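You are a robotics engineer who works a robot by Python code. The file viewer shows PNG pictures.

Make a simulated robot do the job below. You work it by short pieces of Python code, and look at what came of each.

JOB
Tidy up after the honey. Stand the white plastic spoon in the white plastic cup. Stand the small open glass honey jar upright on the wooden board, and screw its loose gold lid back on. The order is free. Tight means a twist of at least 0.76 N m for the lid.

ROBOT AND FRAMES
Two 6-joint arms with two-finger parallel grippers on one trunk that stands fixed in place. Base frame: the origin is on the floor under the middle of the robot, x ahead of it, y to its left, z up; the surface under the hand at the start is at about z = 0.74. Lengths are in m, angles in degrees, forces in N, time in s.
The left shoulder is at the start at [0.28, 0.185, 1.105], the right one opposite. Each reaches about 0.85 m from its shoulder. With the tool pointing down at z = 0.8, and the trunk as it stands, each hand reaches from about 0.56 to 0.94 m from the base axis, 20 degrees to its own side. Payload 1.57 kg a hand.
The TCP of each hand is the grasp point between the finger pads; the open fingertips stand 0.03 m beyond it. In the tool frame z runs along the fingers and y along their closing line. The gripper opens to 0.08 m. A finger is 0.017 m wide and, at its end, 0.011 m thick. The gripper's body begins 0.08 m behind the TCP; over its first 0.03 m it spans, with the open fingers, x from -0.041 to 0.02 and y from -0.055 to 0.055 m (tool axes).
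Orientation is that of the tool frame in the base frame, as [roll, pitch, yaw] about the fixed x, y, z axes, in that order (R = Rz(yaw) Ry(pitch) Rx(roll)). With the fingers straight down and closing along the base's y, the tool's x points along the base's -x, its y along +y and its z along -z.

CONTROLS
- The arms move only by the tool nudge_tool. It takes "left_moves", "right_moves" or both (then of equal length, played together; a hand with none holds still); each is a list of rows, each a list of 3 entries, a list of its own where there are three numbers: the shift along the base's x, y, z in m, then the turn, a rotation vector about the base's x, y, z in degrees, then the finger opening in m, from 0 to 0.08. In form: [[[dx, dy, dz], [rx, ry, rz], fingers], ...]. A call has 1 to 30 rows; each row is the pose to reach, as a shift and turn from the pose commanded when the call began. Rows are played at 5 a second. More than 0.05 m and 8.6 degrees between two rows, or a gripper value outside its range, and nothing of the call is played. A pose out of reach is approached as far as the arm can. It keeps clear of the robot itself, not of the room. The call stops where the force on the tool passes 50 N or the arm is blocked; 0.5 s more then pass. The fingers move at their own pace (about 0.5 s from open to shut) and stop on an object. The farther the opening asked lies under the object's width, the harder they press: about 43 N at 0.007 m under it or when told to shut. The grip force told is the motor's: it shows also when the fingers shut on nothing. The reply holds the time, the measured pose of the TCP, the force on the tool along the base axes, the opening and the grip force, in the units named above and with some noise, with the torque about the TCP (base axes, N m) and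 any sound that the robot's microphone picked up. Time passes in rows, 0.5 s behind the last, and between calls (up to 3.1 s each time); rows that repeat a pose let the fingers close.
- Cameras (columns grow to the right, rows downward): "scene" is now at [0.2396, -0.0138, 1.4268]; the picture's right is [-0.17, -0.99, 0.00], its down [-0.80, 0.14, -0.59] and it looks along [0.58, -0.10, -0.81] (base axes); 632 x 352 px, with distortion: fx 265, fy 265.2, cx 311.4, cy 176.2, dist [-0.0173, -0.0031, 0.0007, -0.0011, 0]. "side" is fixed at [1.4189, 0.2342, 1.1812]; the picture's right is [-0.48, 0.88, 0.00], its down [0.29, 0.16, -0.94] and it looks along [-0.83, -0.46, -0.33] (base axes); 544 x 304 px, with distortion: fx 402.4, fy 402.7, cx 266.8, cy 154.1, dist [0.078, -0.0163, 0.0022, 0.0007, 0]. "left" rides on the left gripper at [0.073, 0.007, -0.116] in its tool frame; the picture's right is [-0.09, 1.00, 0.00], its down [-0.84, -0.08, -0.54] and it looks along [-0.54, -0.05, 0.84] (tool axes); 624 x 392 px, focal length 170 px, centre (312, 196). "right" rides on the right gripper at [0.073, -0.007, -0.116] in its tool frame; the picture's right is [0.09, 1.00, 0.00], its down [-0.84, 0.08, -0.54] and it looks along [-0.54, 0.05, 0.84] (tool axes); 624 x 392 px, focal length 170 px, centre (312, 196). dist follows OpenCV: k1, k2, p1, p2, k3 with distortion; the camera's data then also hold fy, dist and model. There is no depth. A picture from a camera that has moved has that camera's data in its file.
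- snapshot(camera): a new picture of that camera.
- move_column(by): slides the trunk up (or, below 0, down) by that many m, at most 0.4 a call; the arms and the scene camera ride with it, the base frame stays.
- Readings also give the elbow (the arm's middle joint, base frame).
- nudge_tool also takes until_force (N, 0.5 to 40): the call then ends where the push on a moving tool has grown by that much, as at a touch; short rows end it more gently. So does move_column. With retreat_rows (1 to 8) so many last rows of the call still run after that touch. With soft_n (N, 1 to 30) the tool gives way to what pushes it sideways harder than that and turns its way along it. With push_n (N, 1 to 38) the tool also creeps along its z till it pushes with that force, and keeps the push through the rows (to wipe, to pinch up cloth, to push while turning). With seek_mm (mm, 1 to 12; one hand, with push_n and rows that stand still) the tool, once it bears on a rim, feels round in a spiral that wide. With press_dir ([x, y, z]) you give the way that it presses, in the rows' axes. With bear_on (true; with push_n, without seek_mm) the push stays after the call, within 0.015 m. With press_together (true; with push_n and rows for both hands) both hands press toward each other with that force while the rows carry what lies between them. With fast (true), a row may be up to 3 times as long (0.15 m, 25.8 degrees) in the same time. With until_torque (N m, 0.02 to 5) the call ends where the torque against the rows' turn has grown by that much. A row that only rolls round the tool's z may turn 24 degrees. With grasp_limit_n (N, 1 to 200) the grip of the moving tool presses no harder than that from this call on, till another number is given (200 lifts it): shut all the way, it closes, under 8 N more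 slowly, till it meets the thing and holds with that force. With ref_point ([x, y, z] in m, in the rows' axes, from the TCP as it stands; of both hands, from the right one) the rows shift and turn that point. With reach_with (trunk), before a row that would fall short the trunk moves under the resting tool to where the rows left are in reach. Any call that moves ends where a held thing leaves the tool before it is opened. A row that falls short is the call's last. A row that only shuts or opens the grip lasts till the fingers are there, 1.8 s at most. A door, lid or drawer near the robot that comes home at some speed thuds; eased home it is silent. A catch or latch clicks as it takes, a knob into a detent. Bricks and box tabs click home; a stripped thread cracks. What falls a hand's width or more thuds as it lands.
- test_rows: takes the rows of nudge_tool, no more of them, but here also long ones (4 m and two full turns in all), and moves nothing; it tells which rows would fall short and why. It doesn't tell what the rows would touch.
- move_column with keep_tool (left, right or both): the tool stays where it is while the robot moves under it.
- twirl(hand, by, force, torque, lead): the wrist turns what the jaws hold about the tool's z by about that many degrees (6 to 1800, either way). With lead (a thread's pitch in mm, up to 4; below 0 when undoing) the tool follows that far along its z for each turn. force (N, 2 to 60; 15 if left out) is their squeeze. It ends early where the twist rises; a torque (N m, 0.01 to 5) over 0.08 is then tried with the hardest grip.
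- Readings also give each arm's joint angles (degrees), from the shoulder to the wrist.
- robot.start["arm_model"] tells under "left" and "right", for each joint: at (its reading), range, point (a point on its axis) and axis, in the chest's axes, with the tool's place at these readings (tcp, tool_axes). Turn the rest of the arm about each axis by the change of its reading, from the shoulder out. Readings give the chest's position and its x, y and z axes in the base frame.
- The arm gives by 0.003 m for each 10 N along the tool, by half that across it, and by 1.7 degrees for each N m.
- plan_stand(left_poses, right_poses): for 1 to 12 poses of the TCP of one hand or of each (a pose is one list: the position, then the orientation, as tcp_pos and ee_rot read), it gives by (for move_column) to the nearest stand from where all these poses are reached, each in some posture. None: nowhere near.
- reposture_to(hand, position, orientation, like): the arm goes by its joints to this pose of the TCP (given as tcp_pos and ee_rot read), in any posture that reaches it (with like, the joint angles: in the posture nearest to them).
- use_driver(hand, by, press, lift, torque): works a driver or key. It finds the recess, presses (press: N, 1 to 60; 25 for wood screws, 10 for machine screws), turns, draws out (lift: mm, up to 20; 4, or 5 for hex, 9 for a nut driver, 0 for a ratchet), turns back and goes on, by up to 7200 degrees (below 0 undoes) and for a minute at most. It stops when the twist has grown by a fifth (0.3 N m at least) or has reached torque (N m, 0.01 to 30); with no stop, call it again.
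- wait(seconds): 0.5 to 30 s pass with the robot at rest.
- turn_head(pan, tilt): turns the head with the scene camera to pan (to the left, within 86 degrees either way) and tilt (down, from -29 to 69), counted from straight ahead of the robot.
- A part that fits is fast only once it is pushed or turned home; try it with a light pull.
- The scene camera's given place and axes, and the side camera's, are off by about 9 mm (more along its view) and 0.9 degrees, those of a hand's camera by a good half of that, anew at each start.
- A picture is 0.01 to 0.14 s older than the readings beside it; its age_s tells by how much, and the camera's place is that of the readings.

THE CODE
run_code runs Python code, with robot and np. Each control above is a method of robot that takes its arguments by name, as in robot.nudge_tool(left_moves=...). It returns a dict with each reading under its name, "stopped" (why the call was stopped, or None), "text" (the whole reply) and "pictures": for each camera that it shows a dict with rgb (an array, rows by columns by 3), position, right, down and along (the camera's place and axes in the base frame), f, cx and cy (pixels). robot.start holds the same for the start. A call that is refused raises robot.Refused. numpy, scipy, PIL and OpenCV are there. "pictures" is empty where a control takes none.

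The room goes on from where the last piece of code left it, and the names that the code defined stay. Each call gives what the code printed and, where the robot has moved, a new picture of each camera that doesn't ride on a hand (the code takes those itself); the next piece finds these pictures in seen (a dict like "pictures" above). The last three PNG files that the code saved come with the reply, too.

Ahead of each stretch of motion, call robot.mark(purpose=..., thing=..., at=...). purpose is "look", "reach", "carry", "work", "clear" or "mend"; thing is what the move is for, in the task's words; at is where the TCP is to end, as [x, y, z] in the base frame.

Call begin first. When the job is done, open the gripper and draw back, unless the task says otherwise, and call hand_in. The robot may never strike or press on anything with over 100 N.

Request:
begin()

```text
The code runs in /workdir/runs/start0.
time: 0.0
left_tcp_pos: [0.5871, 0.1945, 1.0268]
left_ee_rot: [-179.9, 0.0, 179.9]
left_wrist_force: [-0.4, -0.5, 0.1]
left_ft_torque: [0.01, -0.01, -0.01]
left_width: 0.08
left_gripper_force: 0.0
left_joint angles: [1.8, 6.3, 0.0, 127.3, 0.0, 46.3, -1.8]
left_elbow: [0.3506, 0.188, 1.4281]
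right_tcp_pos: [0.524, -0.3094, 1.1153]
right_ee_rot: [180.0, 0.0, 179.9]
right_wrist_force: [0.5, 0.9, -0.3]
right_ft_torque: [0.0, 0.0, -0.02]
right_width: 0.0801
right_gripper_force: 0.1
right_joint angles: [26.9, -6.8, 0.0, 122.6, 0.0, 64.1, -26.9]
right_elbow: [0.2761, -0.1822, 1.4333]
trunk travel left (down, up): [-0.7, 0.29]
chest position: [0.2798, 0.0004, 1.1052]
chest axes: [[1.0, -0.0002, -0.0001], [0.0002, 1.0, 0.0], [0.0001, 0.0, 1.0]]
head pan, tilt: [-9.8, 54.0]
at 0 s; pictures: scene, side
```

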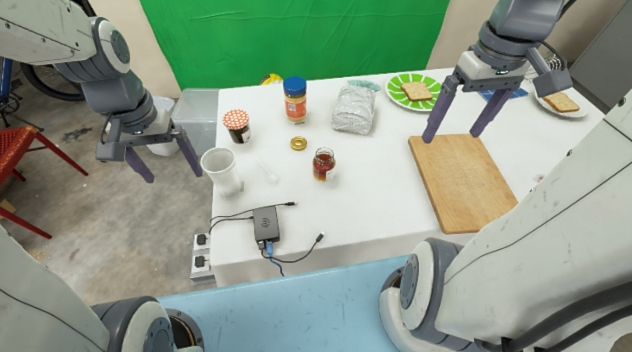

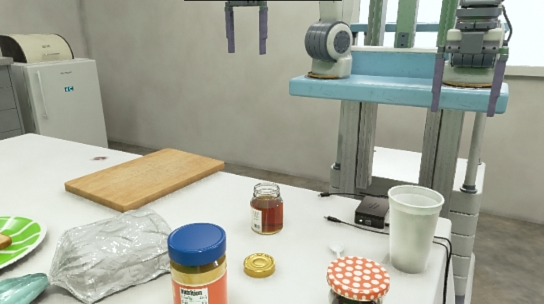

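```python
from PIL import Image
import cv2, json
print(robot.start.keys())
print(robot.start['arm_model'])
P={}
for c in ['scene','side','left','right']:
    r=robot.snapshot(camera=c)
    P[c]=r['pictures'][c]
    print(c,{k:v for k,v in P[c].items() if k!='rgb'})
def save(p,name,box=None,s=3):
    im=Image.fromarray(np.asarray(p['rgb']).astype(np.uint8))
    if box: im=im.crop(box)
    im=im.resize((int(im.width*s),int(im.height*s)),Image.LANCZOS)
    im.save(name)
save(P['scene'],'a.png',(180,60,400,240),6)
save(P['side'],'b.png',(220,160,470,304),6)
save(P['left'],'c.png',None,2)
```

```text
dict_keys(['stopped', 'text', 'time', 'left_tcp_pos', 'left_ee_rot', 'left_wrist_force', 'left_ft_torque', 'left_width', 'left_gripper_force', 'left_joint angles', 'left_elbow', 'right_tcp_pos', 'right_ee_rot', 'right_wrist_force', 'right_ft_torque', 'right_width', 'right_gripper_force', 'right_joint angles', 'right_elbow', 'trunk travel left (down, up)', 'chest position', 'chest axes', 'head pan, tilt', 'pictures', 'arm_model'])
{'left': {'at': [1.76, 6.32, 0.0, 127.35, -0.01, 46.32, -1.77], 'range': [[-112.0, 112.0], [-18.0, 155.0], [0.0, 0.0], [2.0, 147.0], [-164.0, 164.0], [-115.0, 115.0], [-172.0, 172.0]], 'point': [[-0.0001, 0.185, -0.0999], [-0.0001, 0.185, 0.0001], [0.0108, 0.1853, 0.0981], [0.0713, 0.1872, 0.3228], [0.1633, 0.19, 0.2841], [0.3065, 0.1944, 0.1473], [0.3065, 0.1944, 0.0773]], 'axis': [[-0.0001, 0.0, 1.0], [-0.0307, 0.9995, 0.0], [0.0, 0.0, 0.0], [-0.0307, 0.9995, 0.0], [-0.723, -0.0222, 0.6905], [-0.0306, 0.9995, 0.0001], [-0.0001, -0.0001, 1.0]], 'slides': [False, False, False, False, False, False, False], 'tcp': [0.3065, 0.1944, -0.0777], 'tool_axes': [[-1.0, 0.0002, -0.0001], [0.0002, 1.0, 0.0001], [0.0001, 0.0001, -1.0]]}, 'right': {'at': [26.86, -6.77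, 0.0, 122.64, 0.0, 64.12, -26.85], 'range': [[-112.0, 112.0], [-18.0, 155.0], [0.0, 0.0], [2.0, 147.0], [-164.0, 164.0], [-115.0, 115.0], [-172.0, 172.0]], 'point': [[-0.0001, -0.185, -0.0999], [-0.0001, -0.185, 0.0001], [-0.0104, -0.1797, 0.098], [-0.0032, -0.1834, 0.3306], [0.0855, -0.2283, 0.3219], [0.2445, -0.3089, 0.2354], [0.2445, -0.3089, 0.1654]], 'axis': [[0.0001, 0.0, -1.0], [0.4518, 0.8921, 0.0], [0.0, 0.0, 0.0], [0.4518, 0.8921, 0.0], [0.8027, -0.4065, -0.4362], [0.4518, 0.8921, 0.0], [0.0002, -0.0001, -1.0]], 'slides': [False, False, False, False, False, False, False], 'tcp': [0.2446, -0.3089, 0.0104], 'tool_axes': [[-1.0, 0.0001, -0.0002], [0.0001, 1.0, -0.0001], [0.0002, -0.0001, -1.0]]}}
scene {'position': array([ 0.2396, -0.0138,  1.4268]), 'right': array([-0.1704, -0.9854,  0.    ]), 'down': array([-0.7971,  0.1378, -0.5879]), 'along': array([ 0.5793, -0.1002, -0.8089]), 'f': 265.0, 'cx': 311.4, 'cy': 176.2, 'fy': 265.2, 'dist': array([-0.0173, -0.0031,  0.0007, -0.0011,  0.    ]), 'model': 'radial', 'age_s': 0.122}
side {'position': array([1.4189, 0.2342, 1.1812]), 'right': array([-0.4833,  0.8755,  0.    ]), 'down': array([ 0.2912,  0.1607, -0.9431]), 'along': array([-0.8256, -0.4558, -0.3326]), 'f': 402.4, 'cx': 266.8, 'cy': 154.1, 'fy': 402.7, 'dist': array([ 0.078 , -0.0163,  0.0022,  0.0007,  0.    ]), 'model': 'radial', 'age_s': 0.121}
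left {'position': array([0.514 , 0.2008, 1.1429]), 'right': array([ 9.170e-02,  9.958e-01, -9.000e-04]), 'down': array([ 0.8367, -0.0766,  0.5423]), 'along': array([ 0.5398, -0.0506, -0.8402]), 'f': 170.5, 'cx': 312.0, 'cy': 196.0, 'age_s': 0.11}
right {'position': array([ 0.452 , -0.3165,  1.2323]), 'right': array([-0.092 ,  0.9958,  0.0021]), 'down': array([0.837 , 0.0762, 0.5418]), 'along': array([ 0.5393,  0.0516, -0.8405]), 'f': 170.5, 'cx': 312.0, 'cy': 196.0, 'age_s': 0.108}
at 0 s; pictures: a.png, b.png, c.png
```

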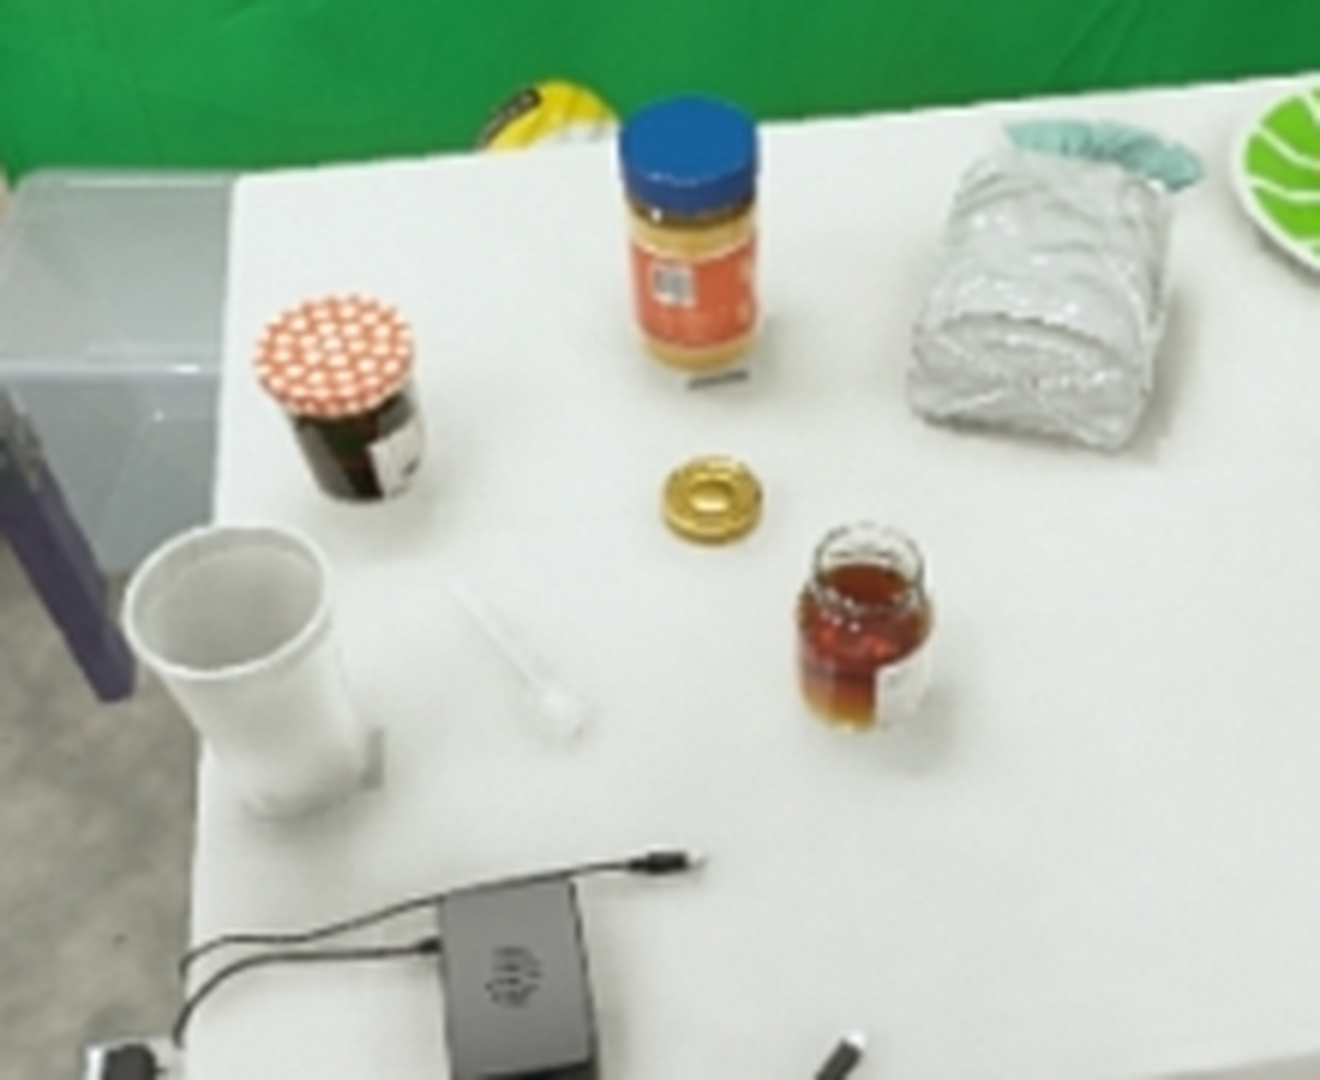

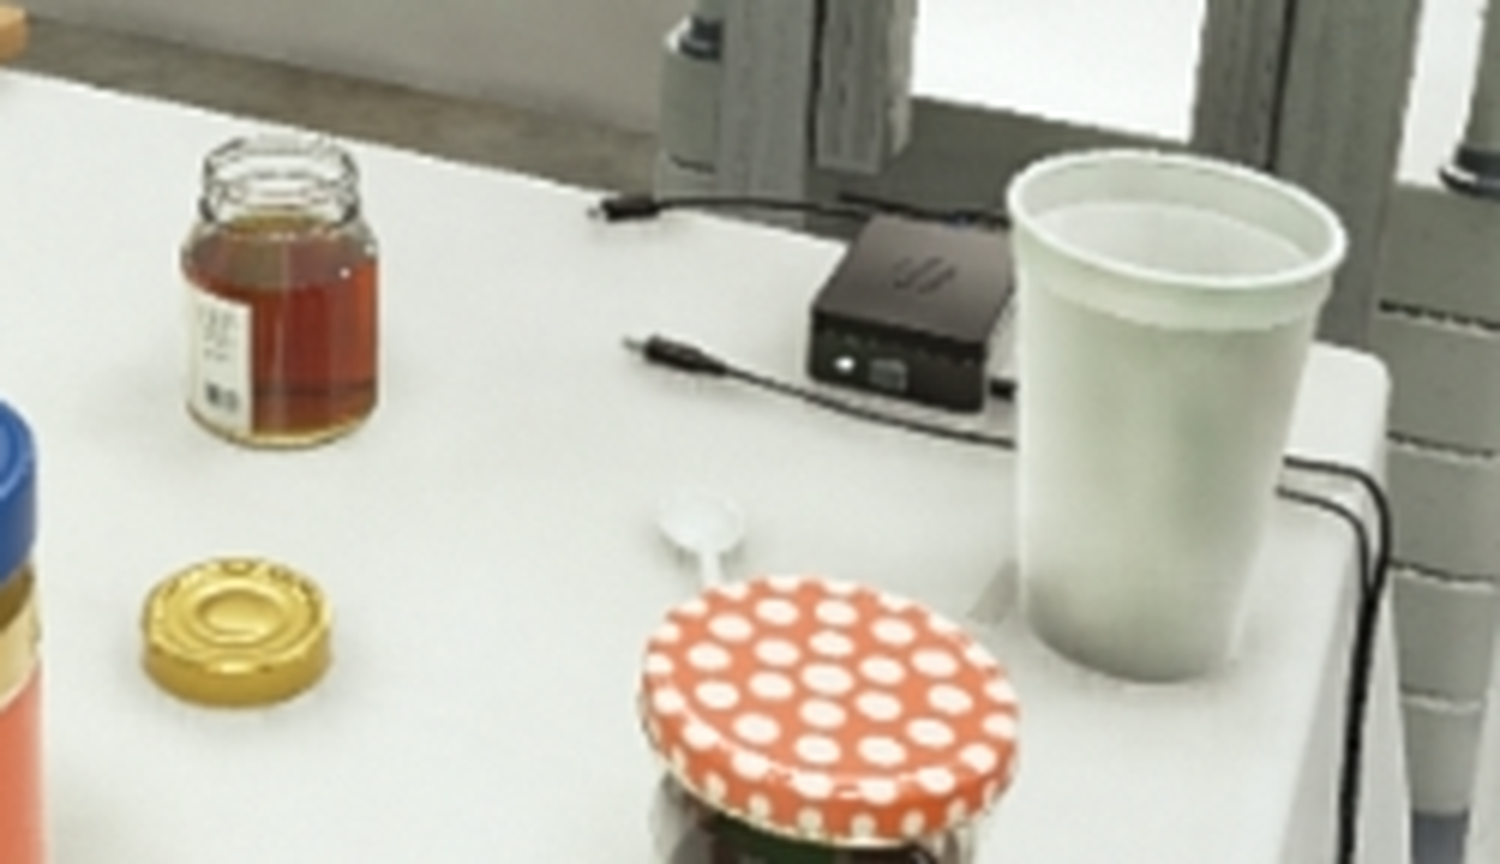

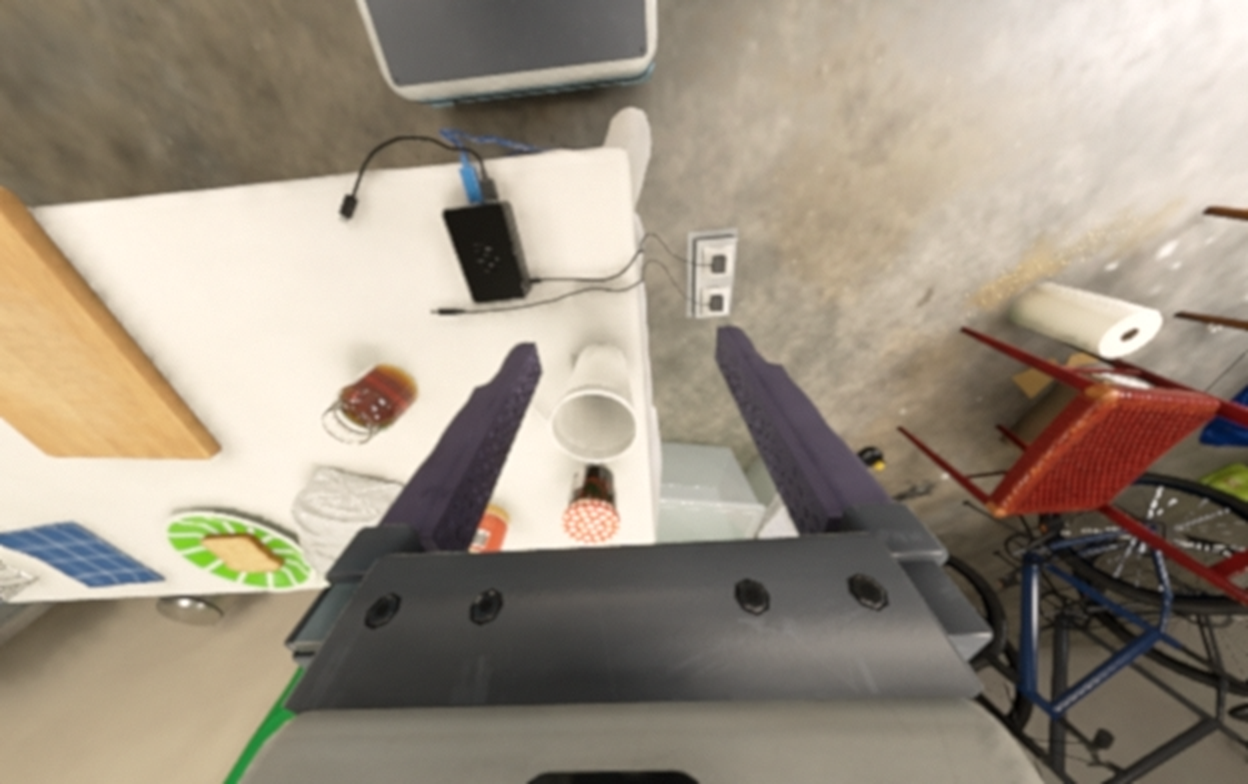

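```python
from scipy.spatial.transform import Rotation as Rot
def ray(p,uv):
    K=np.array([[p['f'],0,p['cx']],[0,p.get('fy',p['f']),p['cy']],[0,0,1]])
    d=np.array(p.get('dist',np.zeros(5)),float)
    x,y=cv2.undistortPoints(np.array([[uv]],float),K,d)[0,0]
    v=np.array(p['right'])*x+np.array(p['down'])*y+np.array(p['along'])
    return np.array(p['position']),v/np.linalg.norm(v)
def onz(p,uv,z):
    o,v=ray(p,uv); return o+v*(z-o[2])/v[2]
def proj(p,X):
    X=np.atleast_2d(X)-np.array(p['position'])
    Xc=np.stack([X@np.array(p['right']),X@np.array(p['down']),X@np.array(p['along'])],1)
    K=np.array([[p['f'],0,p['cx']],[0,p.get('fy',p['f']),p['cy']],[0,0,1]])
    d=np.array(p.get('dist',np.zeros(5)),float)
    return cv2.projectPoints(Xc,np.zeros(3),np.zeros(3),K,d)[0][:,0]
def tri(*a):
    A=np.zeros((3,3));b=np.zeros(3);L=[]
    for p,uv in a:
        o,v=ray(p,uv);M=np.eye(3)-np.outer(v,v);A+=M;b+=M@o;L.append((o,M))
    X=np.linalg.solve(A,b)
    return X.round(4),[round(float(np.linalg.norm(M@(X-o))),4) for o,M in L]
sc=lambda x,y:(180+x/6-.5,60+y/6-.5)
sd=lambda x,y:(220+x/6-.5,160+y/6-.5)
lf=lambda x,y:(x/2-.5,y/2-.5)
S,D,L,R=P['scene'],P['side'],P['left'],P['right']
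print('lid top',tri((S,sc(712,492)),(D,sd(236,617))))
print('jar mouth',tri((S,sc(867,563)),(D,sd(281,163)),(L,lf(347,420))))
print('cup mouth',tri((S,sc(228,602)),(D,sd(1177,220)),(L,lf(594,424))))
print('jam top',tri((S,sc(335,351)),(D,sd(830,682)),(L,lf(591,521))))
print('bowl',tri((S,sc(556,706)),(D,sd(702,520))))
print('plug',tri((S,sc(700,861)),(D,sd(626,345)),(L,lf(432,312))))
print('plug2',tri((S,sc(860,1040)),(D,sd(592,211)),(L,lf(345,220))))
print('handle end',onz(S,sc(452,582),.745), 'bowl tip',onz(S,sc(578,730),.745))
for uv in [(408,139),(478,134),(444,232),(517,203)]: print(onz(S,uv,.76))
save(R,'a.png',None,2)
save(S,'b.png',(380,100,560,260),6)
save(D,'c.png',(40,130,300,260),5)
```

```text
lid top (array([ 0.8779, -0.0791,  0.7529]), [0.0018, 0.0018])
jar mouth (array([ 0.7321, -0.1419,  0.8319]), [0.0085, 0.0037, 0.009])
cup mouth (array([0.7246, 0.1521, 0.8761]), [0.0066, 0.0034, 0.0048])
jam top (array([0.9331, 0.1146, 0.8338]), [0.0064, 0.0024, 0.0056])
bowl (array([0.7462, 0.0224, 0.745 ]), [0.0027, 0.0027])
plug (array([ 0.6378, -0.0436,  0.7423]), [0.0068, 0.0049, 0.0047])
plug2 (array([ 0.5322, -0.1003,  0.7401]), [0.004, 0.0044, 0.0039])
handle end [0.84100226 0.07525941 0.745     ] bowl tip [0.72793383 0.01498285 0.745     ]
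[ 0.81747974 -0.45493268  0.76      ]
[ 0.79913629 -0.71244403  0.76      ]
[ 0.47169425 -0.41931113  0.76      ]
[ 0.51880599 -0.67532151  0.76      ]
at 0 s; pictures: a.png, b.png, c.png
```

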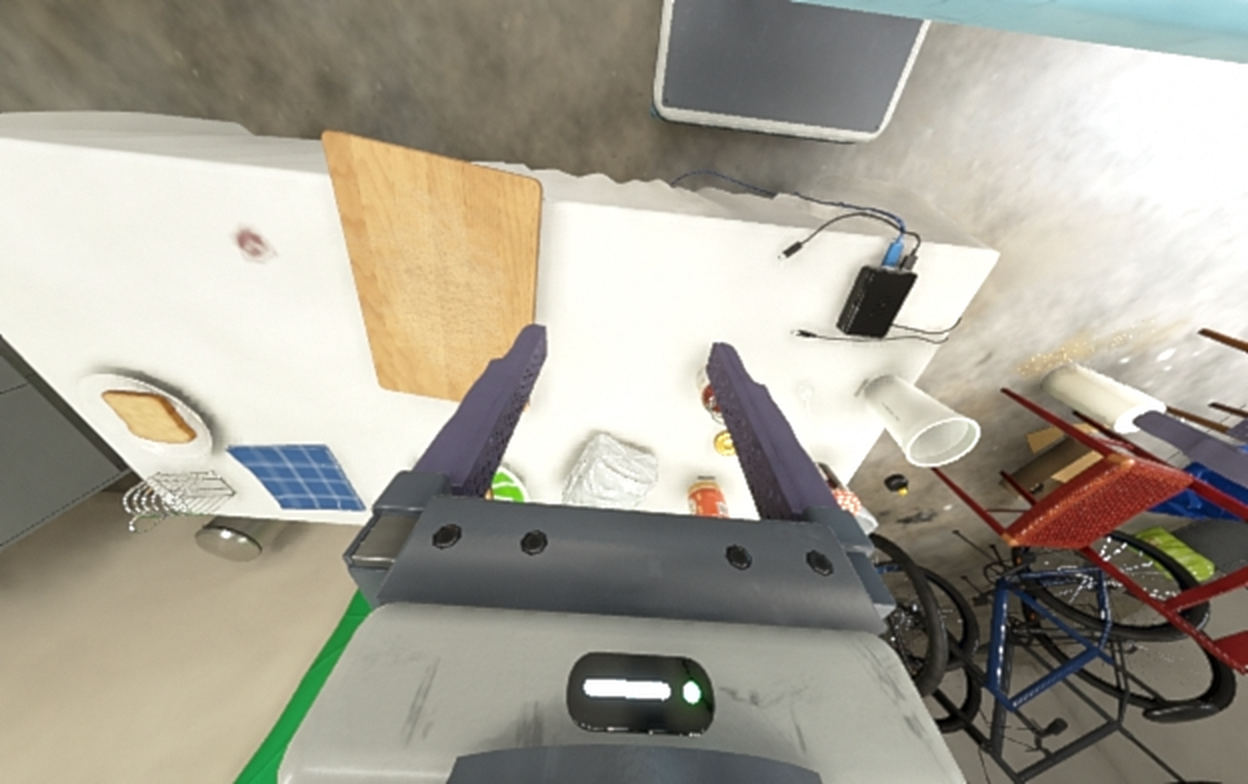

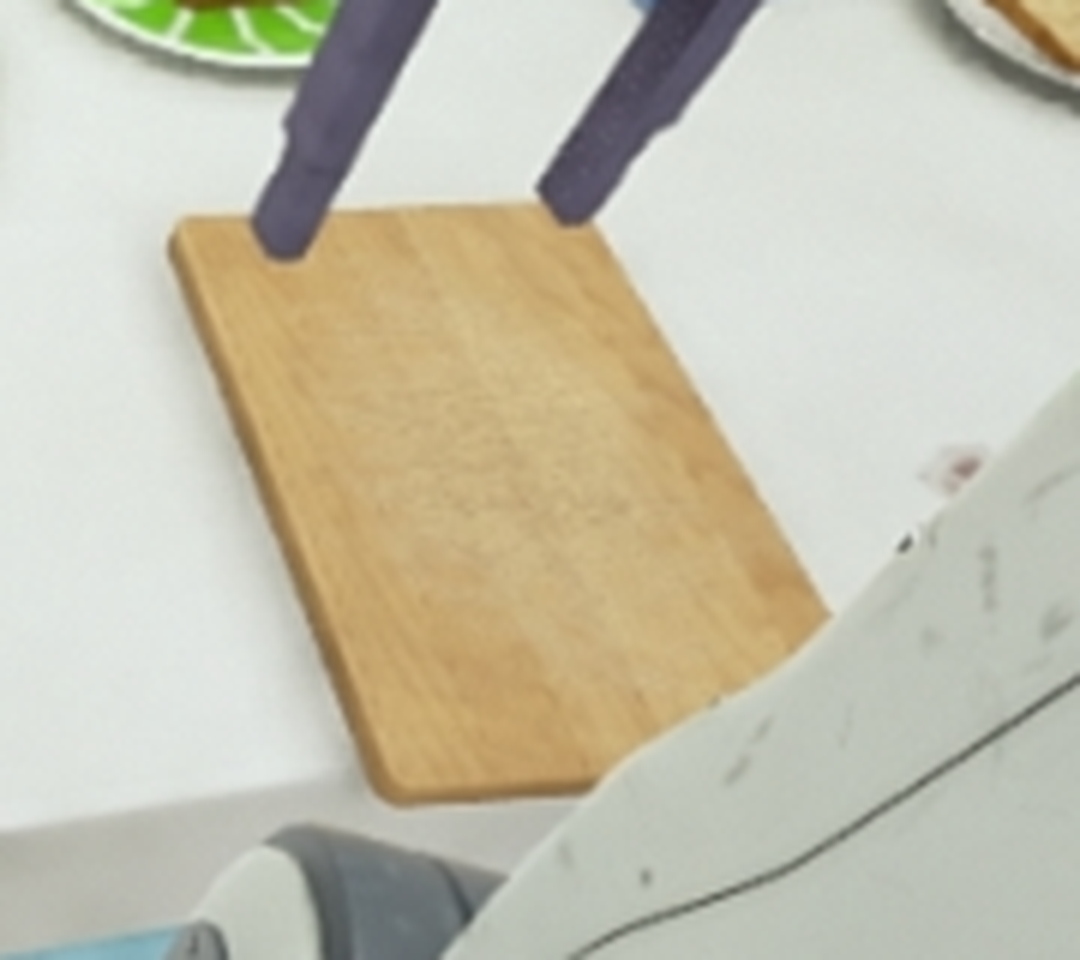

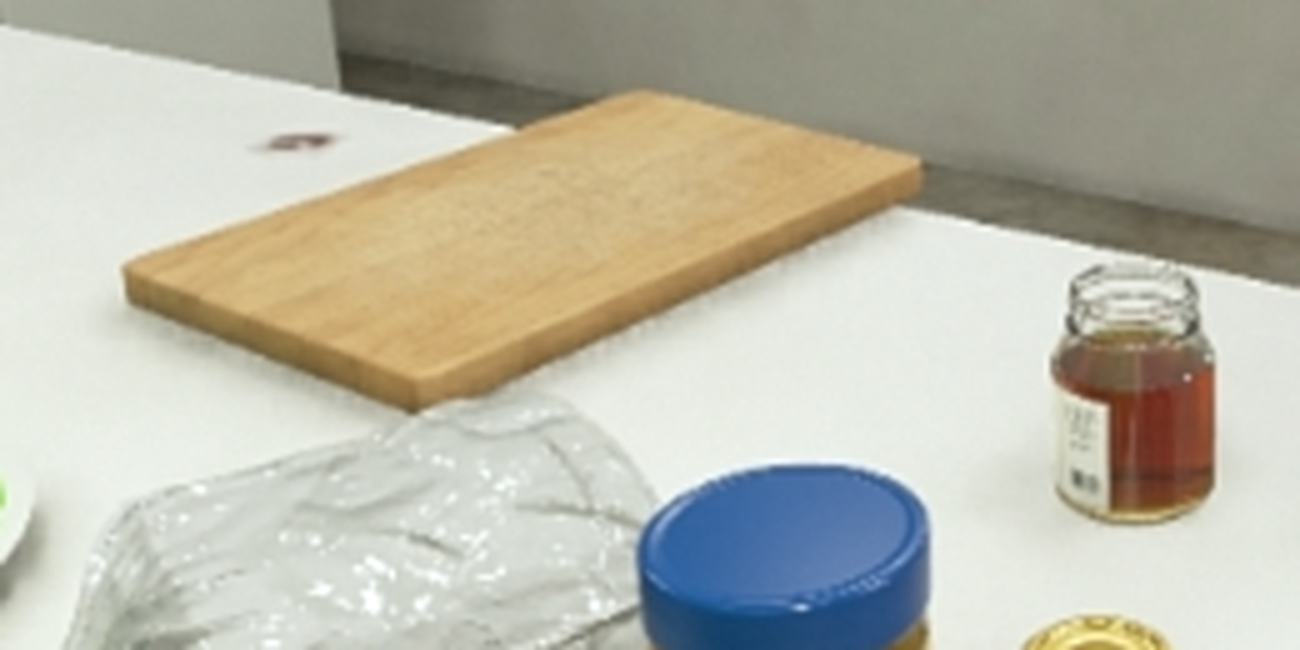

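```python
def snap(c,n=6):
    rs=[robot.snapshot(camera=c) for _ in range(n)]
    ps=[r['pictures'][c] for r in rs]
    p=dict(ps[-1]); p['rgb']=np.mean([np.asarray(q['rgb'],float) for q in ps],0)
    for k in ['position','right','down','along']: p[k]=np.mean([q[k] for q in ps],0)
    p['cam']=c
    return p
r=robot.snapshot(camera='scene'); print(r.keys(), r['text'][:300])
V={c+'0':snap(c,8) for c in ['scene','side','left','right']}
def enh(p,name,box,s=8,lo=None,hi=None):
    a=np.asarray(p['rgb'],float)[box[1]:box[3],box[0]:box[2]]
    lo=np.percentile(a,2) if lo is None else lo; hi=np.percentile(a,99.9) if hi is None else hi
    a=cv2.resize(a,None,fx=s,fy=s,interpolation=cv2.INTER_CUBIC)
    Image.fromarray(np.clip((a-lo)/(hi-lo)*255,0,255).astype(np.uint8)).save(name)
enh(V['scene0'],'a.png',(244,146,294,196),18)
save(V['side0'],'b.png',(200,0,544,130),4)
save(V['scene0'],'c.png',(90,110,340,300),5)

AM=robot.start['arm_model']
def fk(h,q,chest=None,all=False):
    m=AM[h]; chest=np.array([0.2798,0.0004,1.1052]) if chest is None else np.array(chest)
    T=np.eye(4); pts=[]
    for i in range(7):
        a=np.array(m['axis'][i]);p=np.array(m['point'][i])
        pts.append(T[:3,:3]@p+T[:3,3]+chest)
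        if np.linalg.norm(a)<.5: continue
        Rm=Rot.from_rotvec(a/np.linalg.norm(a)*np.radians(q[i]-m['at'][i])).as_matrix()
        A=np.eye(4);A[:3,:3]=Rm;A[:3,3]=p-Rm@p;T=T@A
    pos=T[:3,:3]@np.array(m['tcp'])+T[:3,3]+chest
    Rt=T[:3,:3]@np.array(m['tool_axes']).T
    return (pos,Rt,pts) if all else (pos,Rt)
from scipy.optimize import least_squares
def ik(h,pos,Rt,q0,chest=None):
    idx=[0,1,3,4,5,6];rg=np.array(AM[h]['range'])[idx]
    def f(x):
        q=np.zeros(7);q[idx]=x;p,Rm=fk(h,q,chest)
        return np.r_[(p-pos)*1000,Rot.from_matrix(Rm@Rt.T).as_rotvec()*200]
    s=least_squares(f,np.clip(np.array(q0,float)[idx],rg[:,0]+.01,rg[:,1]-.01),bounds=(rg[:,0],rg[:,1]))
    q=np.zeros(7);q[idx]=s.x
    return q,np.linalg.norm(s.fun)
R0=np.diag([-1.,1,-1])
Rz=lambda a:Rot.from_euler('z',a,degrees=True).as_matrix()
Ry=lambda a:Rot.from_euler('y',a,degrees=True).as_matrix()
def toolR(az,down,camtop=True):
    # tool points along azimuth az, 'down' degrees below the level
    Rm=Rz(az)@Ry(down-90)@R0
    return Rm@Rz(180) if camtop else Rm
np.set_printoptions(suppress=True,precision=4,linewidth=150)
q=[0,40,0,60,0,80,140]
for nm,p,Rm in [('spoon',[.835,.07,.77],toolR(28,105)),('up',[.80,.1,.98],toolR(20,90)),('up2',[.76,.12,1.02],toolR(20,60)),('cup',[.73,.15,1.02],toolR(20,35)),('in',[.73,.15,.88],toolR(20,35))]:
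    q,e=ik('left',np.array(p),Rm,q);print(nm,q.round(0),round(e,1))
for az in [-40,-45,-50,-55,-60,-20,-10]:
  for q0 in ([-20,70,0,100,150,80,0],[-20,70,0,100,-150,80,0],[-20,70,0,100,0,-80,160],[-20,70,0,100,0,-80,-160]):
    q,e=ik('left',np.array([.732,-.142,.785]),toolR(az,15),q0)
    if e<5:print(az,q.round(0),round(e,1))
print(ik('right',np.array([.878,-.079,.772]),R0,[0,60,0,40,0,80,0]))
```

```text
dict_keys(['stopped', 'text', 'taken', 'pictures']) taken
spoon [ -2.  69.   0.  75.  37.  38. 172.] 89.3
up [ -1.  38.   0.  93.  25.  43. 172.] 80.3
up2 [-15.  22.   0. 113. 138. -26.  71.] 0.0
cup [-20.  20.   0. 137.  56. -39. 156.] 0.0
in [-21.  46.   0. 131.  47. -51. 172.] 18.0
-45 [-30.  78.   0. 105. 164.  78.  -1.] 2.8
-50 [-27.  79.   0. 104. 157.  77.  -1.] 0.0
-55 [-25.  79.   0. 102. 150.  76.  -0.] 0.0
-60 [-22.  79.   0. 100. 142.  74.   1.] 0.0
-20 [ -46.   79.    0.  103. -155.   77.    1.] 0.0
-10 [ -51.   79.    0.   99. -139.   73.   -1.] 0.0
(array([-10.0111,  85.857 ,   0.    ,  30.3109,   0.0039,  63.8354,  10.0136]), np.float64(2.1630340621034897e-13))
at 0 s; pictures: a.png, b.png, c.png
```

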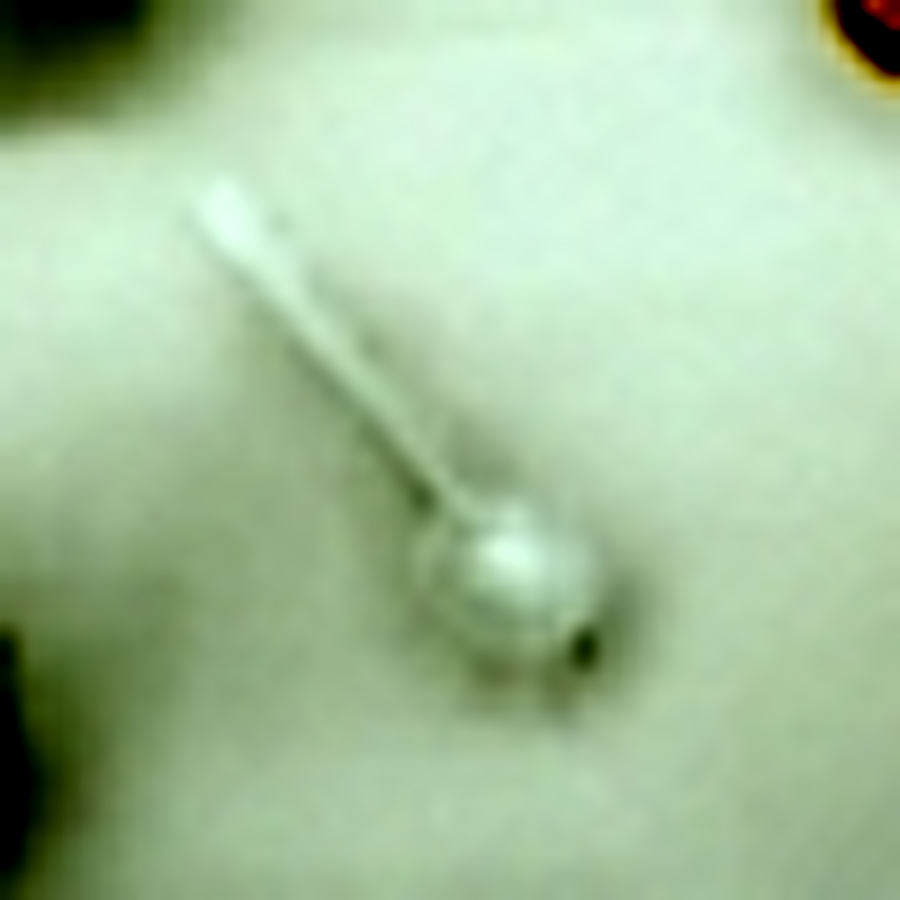

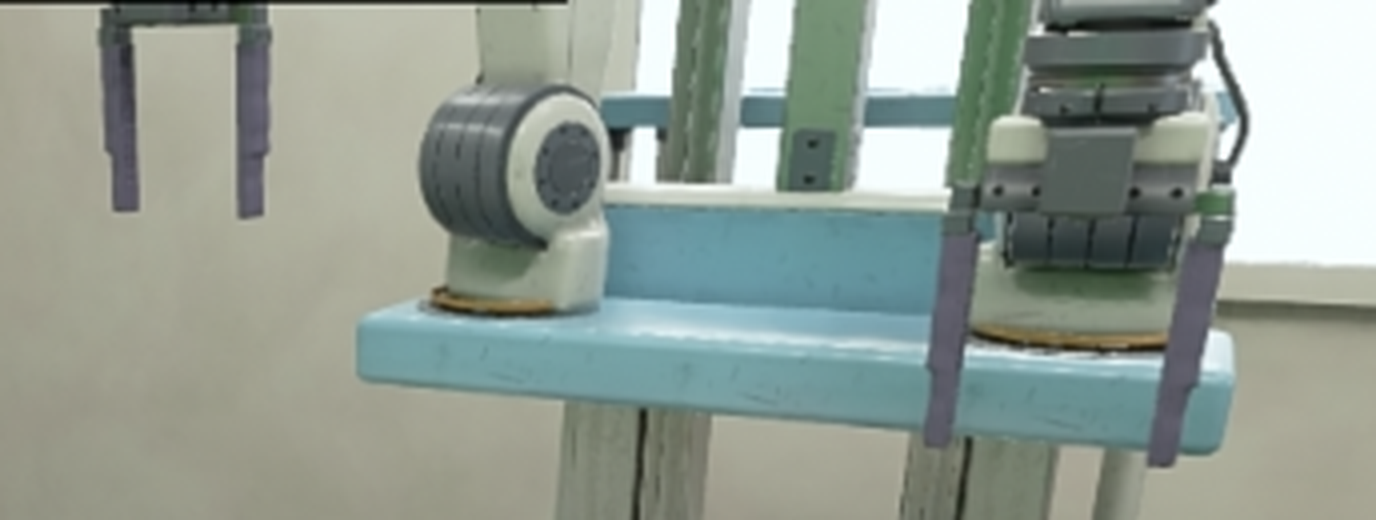

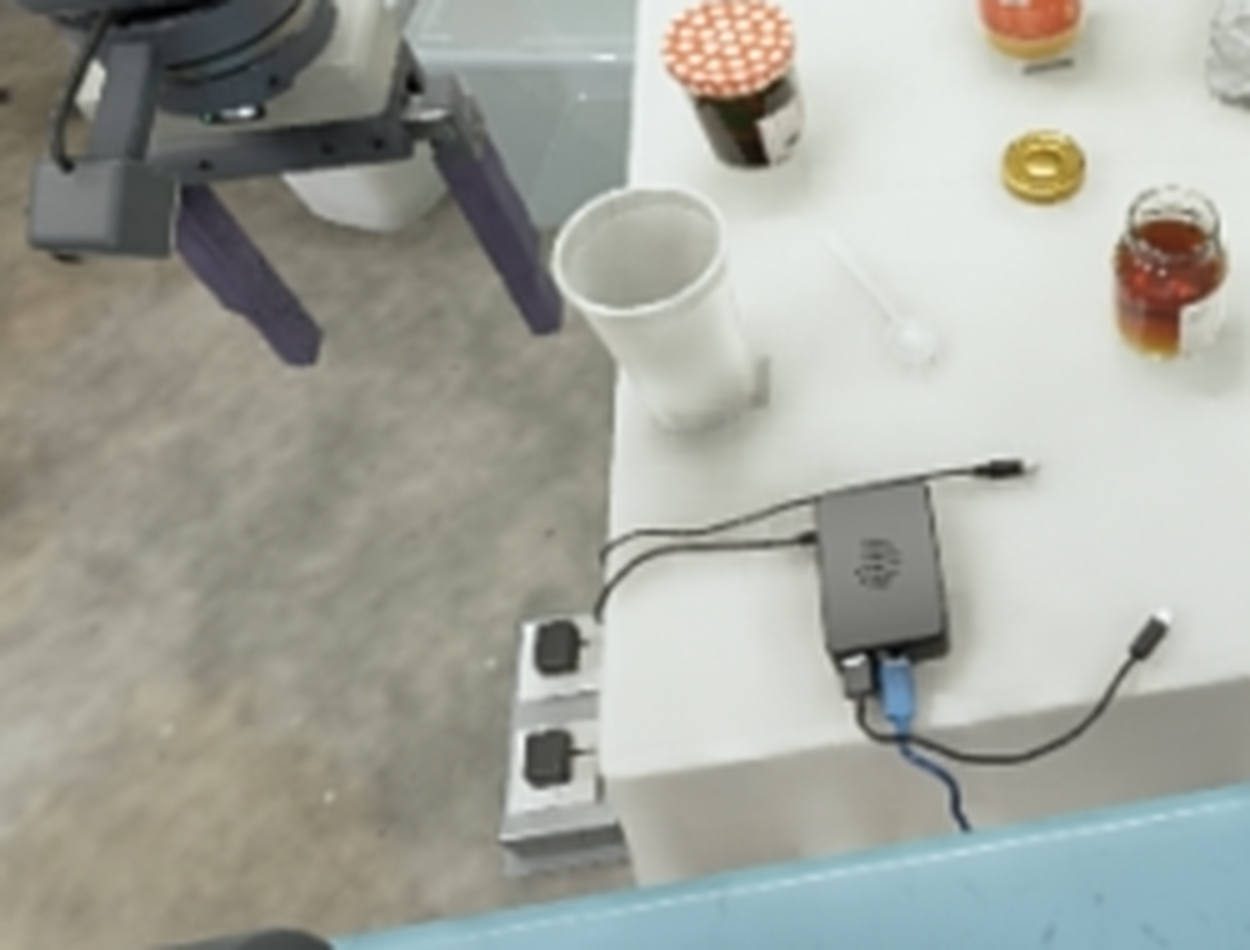

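```python
save(V['left0'],'a.png',(150,50,400,280),5)
save(V['right0'],'b.png',(250,90,510,260),5)
save(V['side0'],'c.png',(230,170,460,304),6)
```

```text
at 0 s; pictures: a.png, b.png, c.png
```

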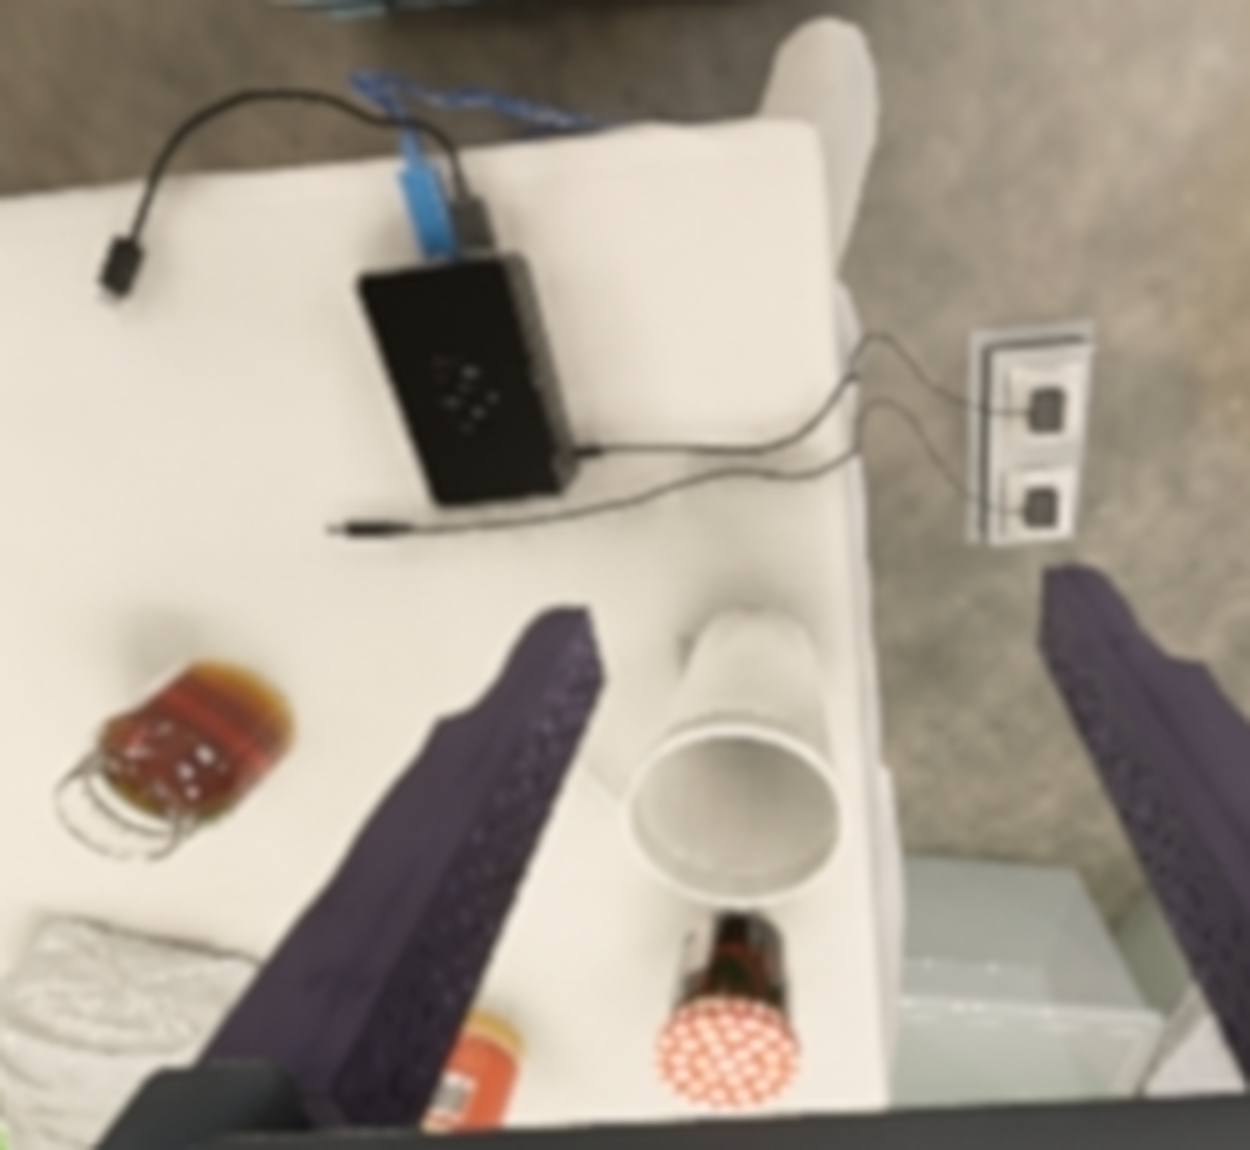

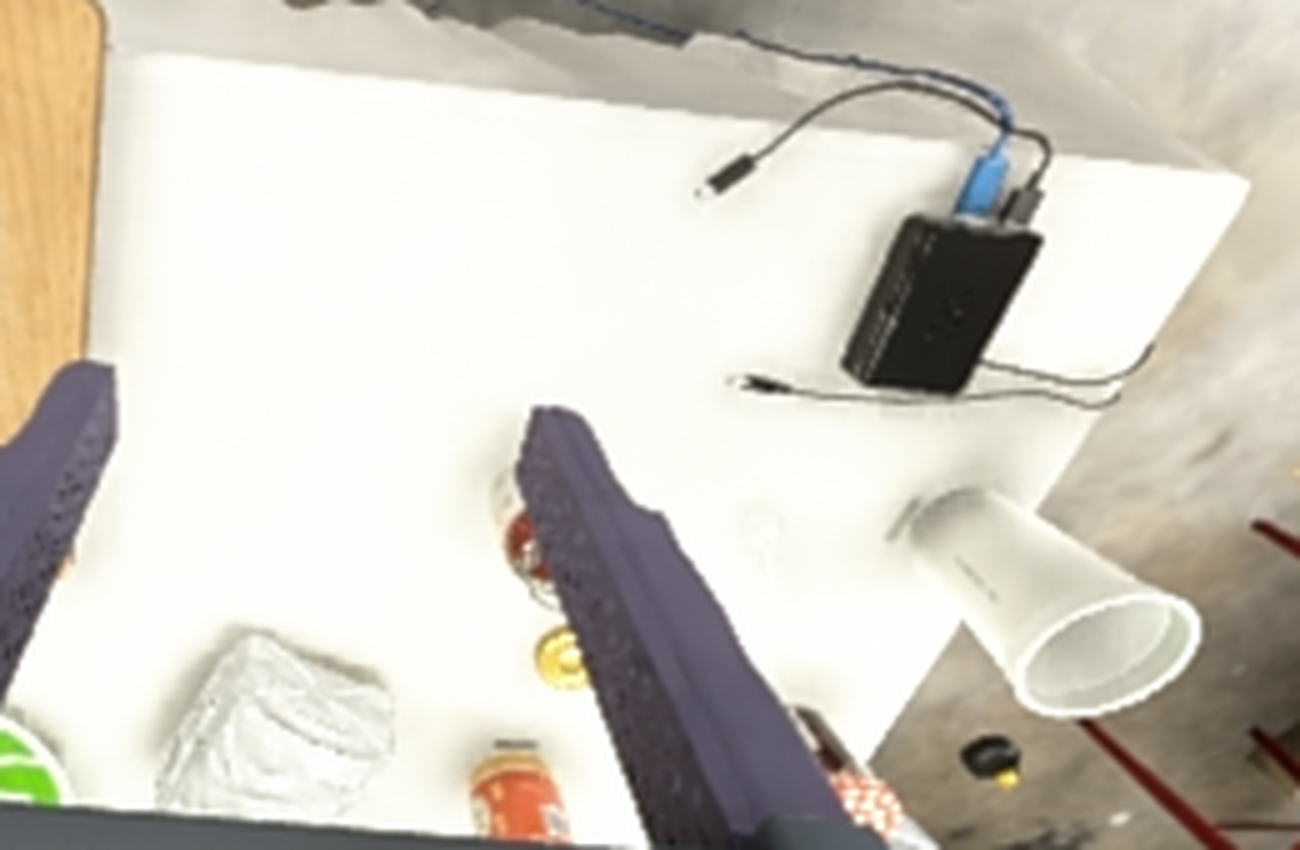

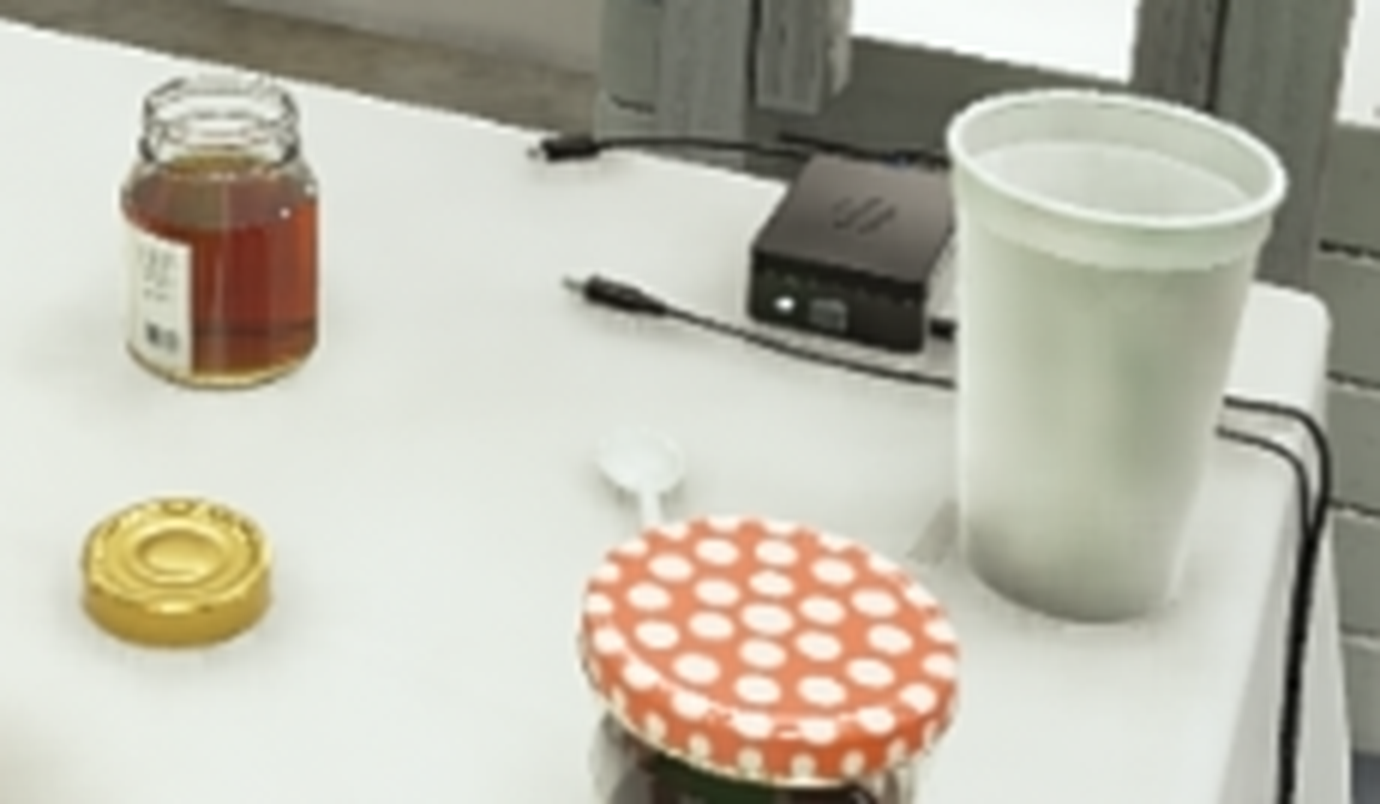

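```python
def pose(r,h): return np.array(r[h+'_tcp_pos'],float),Rot.from_euler('xyz',r[h+'_ee_rot'],degrees=True).as_matrix()
st=robot.start
OBS=[];KN=[];CIR=[]
def E(box,s): return lambda x,y:np.array([box[0]+x/s,box[1]+y/s])
def addp(v,e,sig=.6,**k):
    for n,xy in k.items(): OBS.append((v,n,e(*xy),sig))
def addk(v,e,r,h,loc,xy,sig=.6):
    p,Rm=pose(r,h);KN.append((v,p+Rm@np.array(loc),e(*xy),sig))
def addc(v,e,n,pts,sig=.6):
    CIR.append((v,n,np.array([e(*xy) for xy in pts]),sig))
e=E((200,0),4)
for h,sg,xy in [('right',-1,(126,210)),('right',1,(251,216)),('left',-1,(937,444)),('left',1,(1161,463))]: addk('side0',e,st,h,[0,sg*.0455,.03],xy)
e=E((90,110),5)
addk('scene0',e,st,'left',[0,.0455,.03],(302,348),1);addk('scene0',e,st,'left',[0,-.0455,.03],(545,319),1)
addp('scene0',e,plug1=(1003,469),plug2=(1150,638),logo=(878,563),jam=(729,44),lid=(1044,161),fl1=(548,757),fl2=(558,646),hubA=(926,483))
addc('scene0',e,'cup',[(556,262),(575,222),(620,193),(670,189),(712,207),(726,240),(705,282),(660,308),(615,312),(572,295)])
e=E((380,100),6)
addk('scene0',e,st,'right',[0,.0455,.03],(284,236),1);addk('scene0',e,st,'right',[0,-.0455,.03],(569,204),1)
addp('scene0',e,1,bA=(174,217),bB=(395,797),stain=(962,467))
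e=E((40,130),5)
addp('side0',e,1,bA=(415,380),bB=(925,158),bC=(118,266),bD=(640,88),stain=(297,142))
e=E((230,170),6)
addp('side0',e,plug1=(618,294),plug2=(570,148),logo=(863,212),jam=(770,620),lid=(177,556),hubA=(752,250))
addc('side0',e,'cup',[(951,135),(985,103),(1075,92),(1170,104),(1250,137),(1282,180),(1250,214),(1170,227),(1070,212),(985,174)])
addc('side0',e,'mouth',[(146,103),(175,81),(222,75),(270,83),(297,105),(222,131)],1)
e=E((150,50),5)
for loc,xy in [([.0075,-.04,.03],(586,606)),([-.0075,-.04,.03],(605,683)),([.0075,.04,.03],(1044,567)),([-.0075,.04,.03],(1039,645))]: addk('left0',e,st,'left',loc,xy)
addp('left0',e,plug1=(372,528),plug2=(121,266),logo=(463,394),jam=(728,1055),fl1=(1046,410),fl2=(1040,507),hubA=(436,505))
addc('left0',e,'cup',[(627,815),(660,755),(735,728),(810,755),(843,820),(812,880),(738,905),(660,878)])
addc('left0',e,'mouth',[(55,800),(72,836),(120,857),(165,852),(184,825),(75,765)],1)
addp('left0',E((0,0),2),1.2,bA=(212,458))
e=E((250,90),5)
for loc,xy in [([.0075,-.04,.03],(114,366)),([-.0075,-.04,.03],(118,440)),([.0075,.04,.03],(533,406)),([-.0075,.04,.03],(515,478))]: addk('right0',e,st,'right',loc,xy)
addp('right0',e,plug1=(764,384),plug2=(731,174),logo=(950,314),lid=(565,660))
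addc('right0',e,'cup',[(1018,682),(1045,635),(1100,603),(1155,594),(1197,625),(1175,675),(1120,708),(1060,714)])
addp('right0',E((0,0),2),1,bB=(543,180),bC=(379,388),bD=(321,129),stain=(253,244))
CAMS=['scene','side','left','right']
COR={c:np.zeros(6) for c in CAMS}
def cor(p,x=None):
    x=COR[p['cam']] if x is None else x
    A=np.stack([p['right'],p['down'],p['along']],1)
    U,_,Wt=np.linalg.svd(A);A=U@Wt
    B=A@Rot.from_rotvec(x[3:]).as_matrix()
    q=dict(p);q['position']=p['position']+A@x[:3];q['right'],q['down'],q['along']=B.T
    return q
PT={};CI={'cup':np.array([.725,.152,.876,.047]),'mouth':np.array([.732,-.142,.832,.027])}
def cres(p,c,uv):
    out=[]
    for u in uv:
        X=onz(p,u,c[2]);d=X[:2]-c[:2];a=np.arctan2(d[1],d[0])
        Q=proj(p,np.array([[c[0]+c[3]*np.cos(t),c[1]+c[3]*np.sin(t),c[2]] for t in (a,a+.02)]))
        t=Q[1]-Q[0];t/=np.linalg.norm(t);w=u-Q[0];out.append(t[0]*w[1]-t[1]*w[0])
    return np.array(out)
def BA(verb=True):
    names=sorted({o[1] for o in OBS});cn=sorted({c[1] for c in CIR})
    for n in names:
        if n not in PT: PT[n]=tri(*[(V[v],uv) for v,m,uv,s in OBS if m==n])[0]
    x0=np.r_[np.concatenate([COR[c] for c in CAMS]),np.concatenate([PT[n] for n in names]),np.concatenate([CI[n] for n in cn])]
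    def un(x):
        k=24+3*len(names)
        return {c:x[6*i:6*i+6] for i,c in enumerate(CAMS)},{n:x[24+3*i:27+3*i] for i,n in enumerate(names)},{n:x[k+4*i:k+4*i+4] for i,n in enumerate(cn)}
    def f(x,show=False):
        C,Pn,Cn=un(x);W={v:cor(p,C[p['cam']]) for v,p in V.items()};res=[]
        for c in CAMS:
            k=1 if c in('scene','side') else .55
            res+=[C[c][:3]/(np.array([.005,.005,.008])*k),C[c][3:]/(np.radians(.6)*k)]
        for v,n,uv,s in OBS:
            d=proj(W[v],Pn[n])[0]-uv;res.append(d/s)
            if show and np.linalg.norm(d)>1:print(v,n,d.round(1))
        for v,X,uv,s in KN:
            d=proj(W[v],X)[0]-uv;res.append(d/s)
            if show and np.linalg.norm(d)>1:print(v,'tip',d.round(1))
        for v,n,uv,s in CIR:
            d=cres(W[v],Cn[n],uv);res.append(d/s)
            if show and abs(d).max()>1:print(v,n,d.round(1))
        return np.concatenate(res)
    s=least_squares(f,x0,loss='soft_l1',x_scale=.005,max_nfev=40)
    C,Pn,Cn=un(s.x);COR.update(C);PT.update(Pn);CI.update(Cn)
    if verb:
        f(s.x,True)
        for c in CAMS:print(c,(C[c][:3]*1000).round(1),np.degrees(C[c][3:]).round(2))
        for n in names:print(n,PT[n])
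        for n in cn:print(n,CI[n])
BA()
S=cor(V['scene0']);e=E((244,146),18)
for z in(.742,.746):print([onz(S,e(*xy),z) for xy in [(208,185),(450,500),(575,640)]])
```

```text
scene0 bB [-0.5 -1. ]
scene0 stain [0.1 1.3]
side0 bB [1.  0.3]
right0 lid [1.3 0.2]
right0 bB [-1.1 -0.5]
right0 stain [-0.2  1.4]
scene0 tip [0.7 0.9]
side0 mouth [ 0.1  0.2  0.  -0.2 -0.4 -1.1]
left0 cup [-0.7 -1.1  0.1 -0.2 -0.9 -0.5  0.2  0. ]
left0 mouth [-0.7  0.7  0.1 -0.3  1.1  0.5]
scene [-5.8  4.3 13.9] [0.18 0.53 0.01]
side [-2.8  4.   5.1] [0.33 0.47 0.36]
left [0.3 1.3 8.8] [ 0.05 -0.31 -0.06]
right [-0.7 -0.3 -3.7] [-0.81 -0.46 -0.67]
bA [ 0.8288 -0.4652  0.7563]
bB [ 0.4736 -0.4201  0.7569]
bC [ 0.8028 -0.7044  0.7567]
bD [ 0.45   -0.6648  0.7573]
fl1 [0.7633 0.4457 0.1137]
fl2 [0.873  0.4396 0.1271]
hubA [0.6243 0.0215 0.7657]
jam [0.9302 0.1121 0.8309]
lid [ 0.8698 -0.0823  0.7494]
logo [0.5789 0.0499 0.7681]
plug1 [ 0.6387 -0.023   0.7435]
plug2 [ 0.5225 -0.0862  0.7412]
stain [ 0.5932 -0.8228  0.7393]
cup [0.7272 0.1502 0.8753 0.0438]
mouth [ 0.7321 -0.1399  0.8316  0.0269]
[array([0.8396, 0.0679, 0.742 ]), array([0.7597, 0.03  , 0.742 ]), array([0.7261, 0.0114, 0.742 ])]
[array([0.8361, 0.0674, 0.746 ]), array([0.7566, 0.0298, 0.746 ]), array([0.7232, 0.0113, 0.746 ])]
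at 0 s; pictures: none, as the robot has not moved
```

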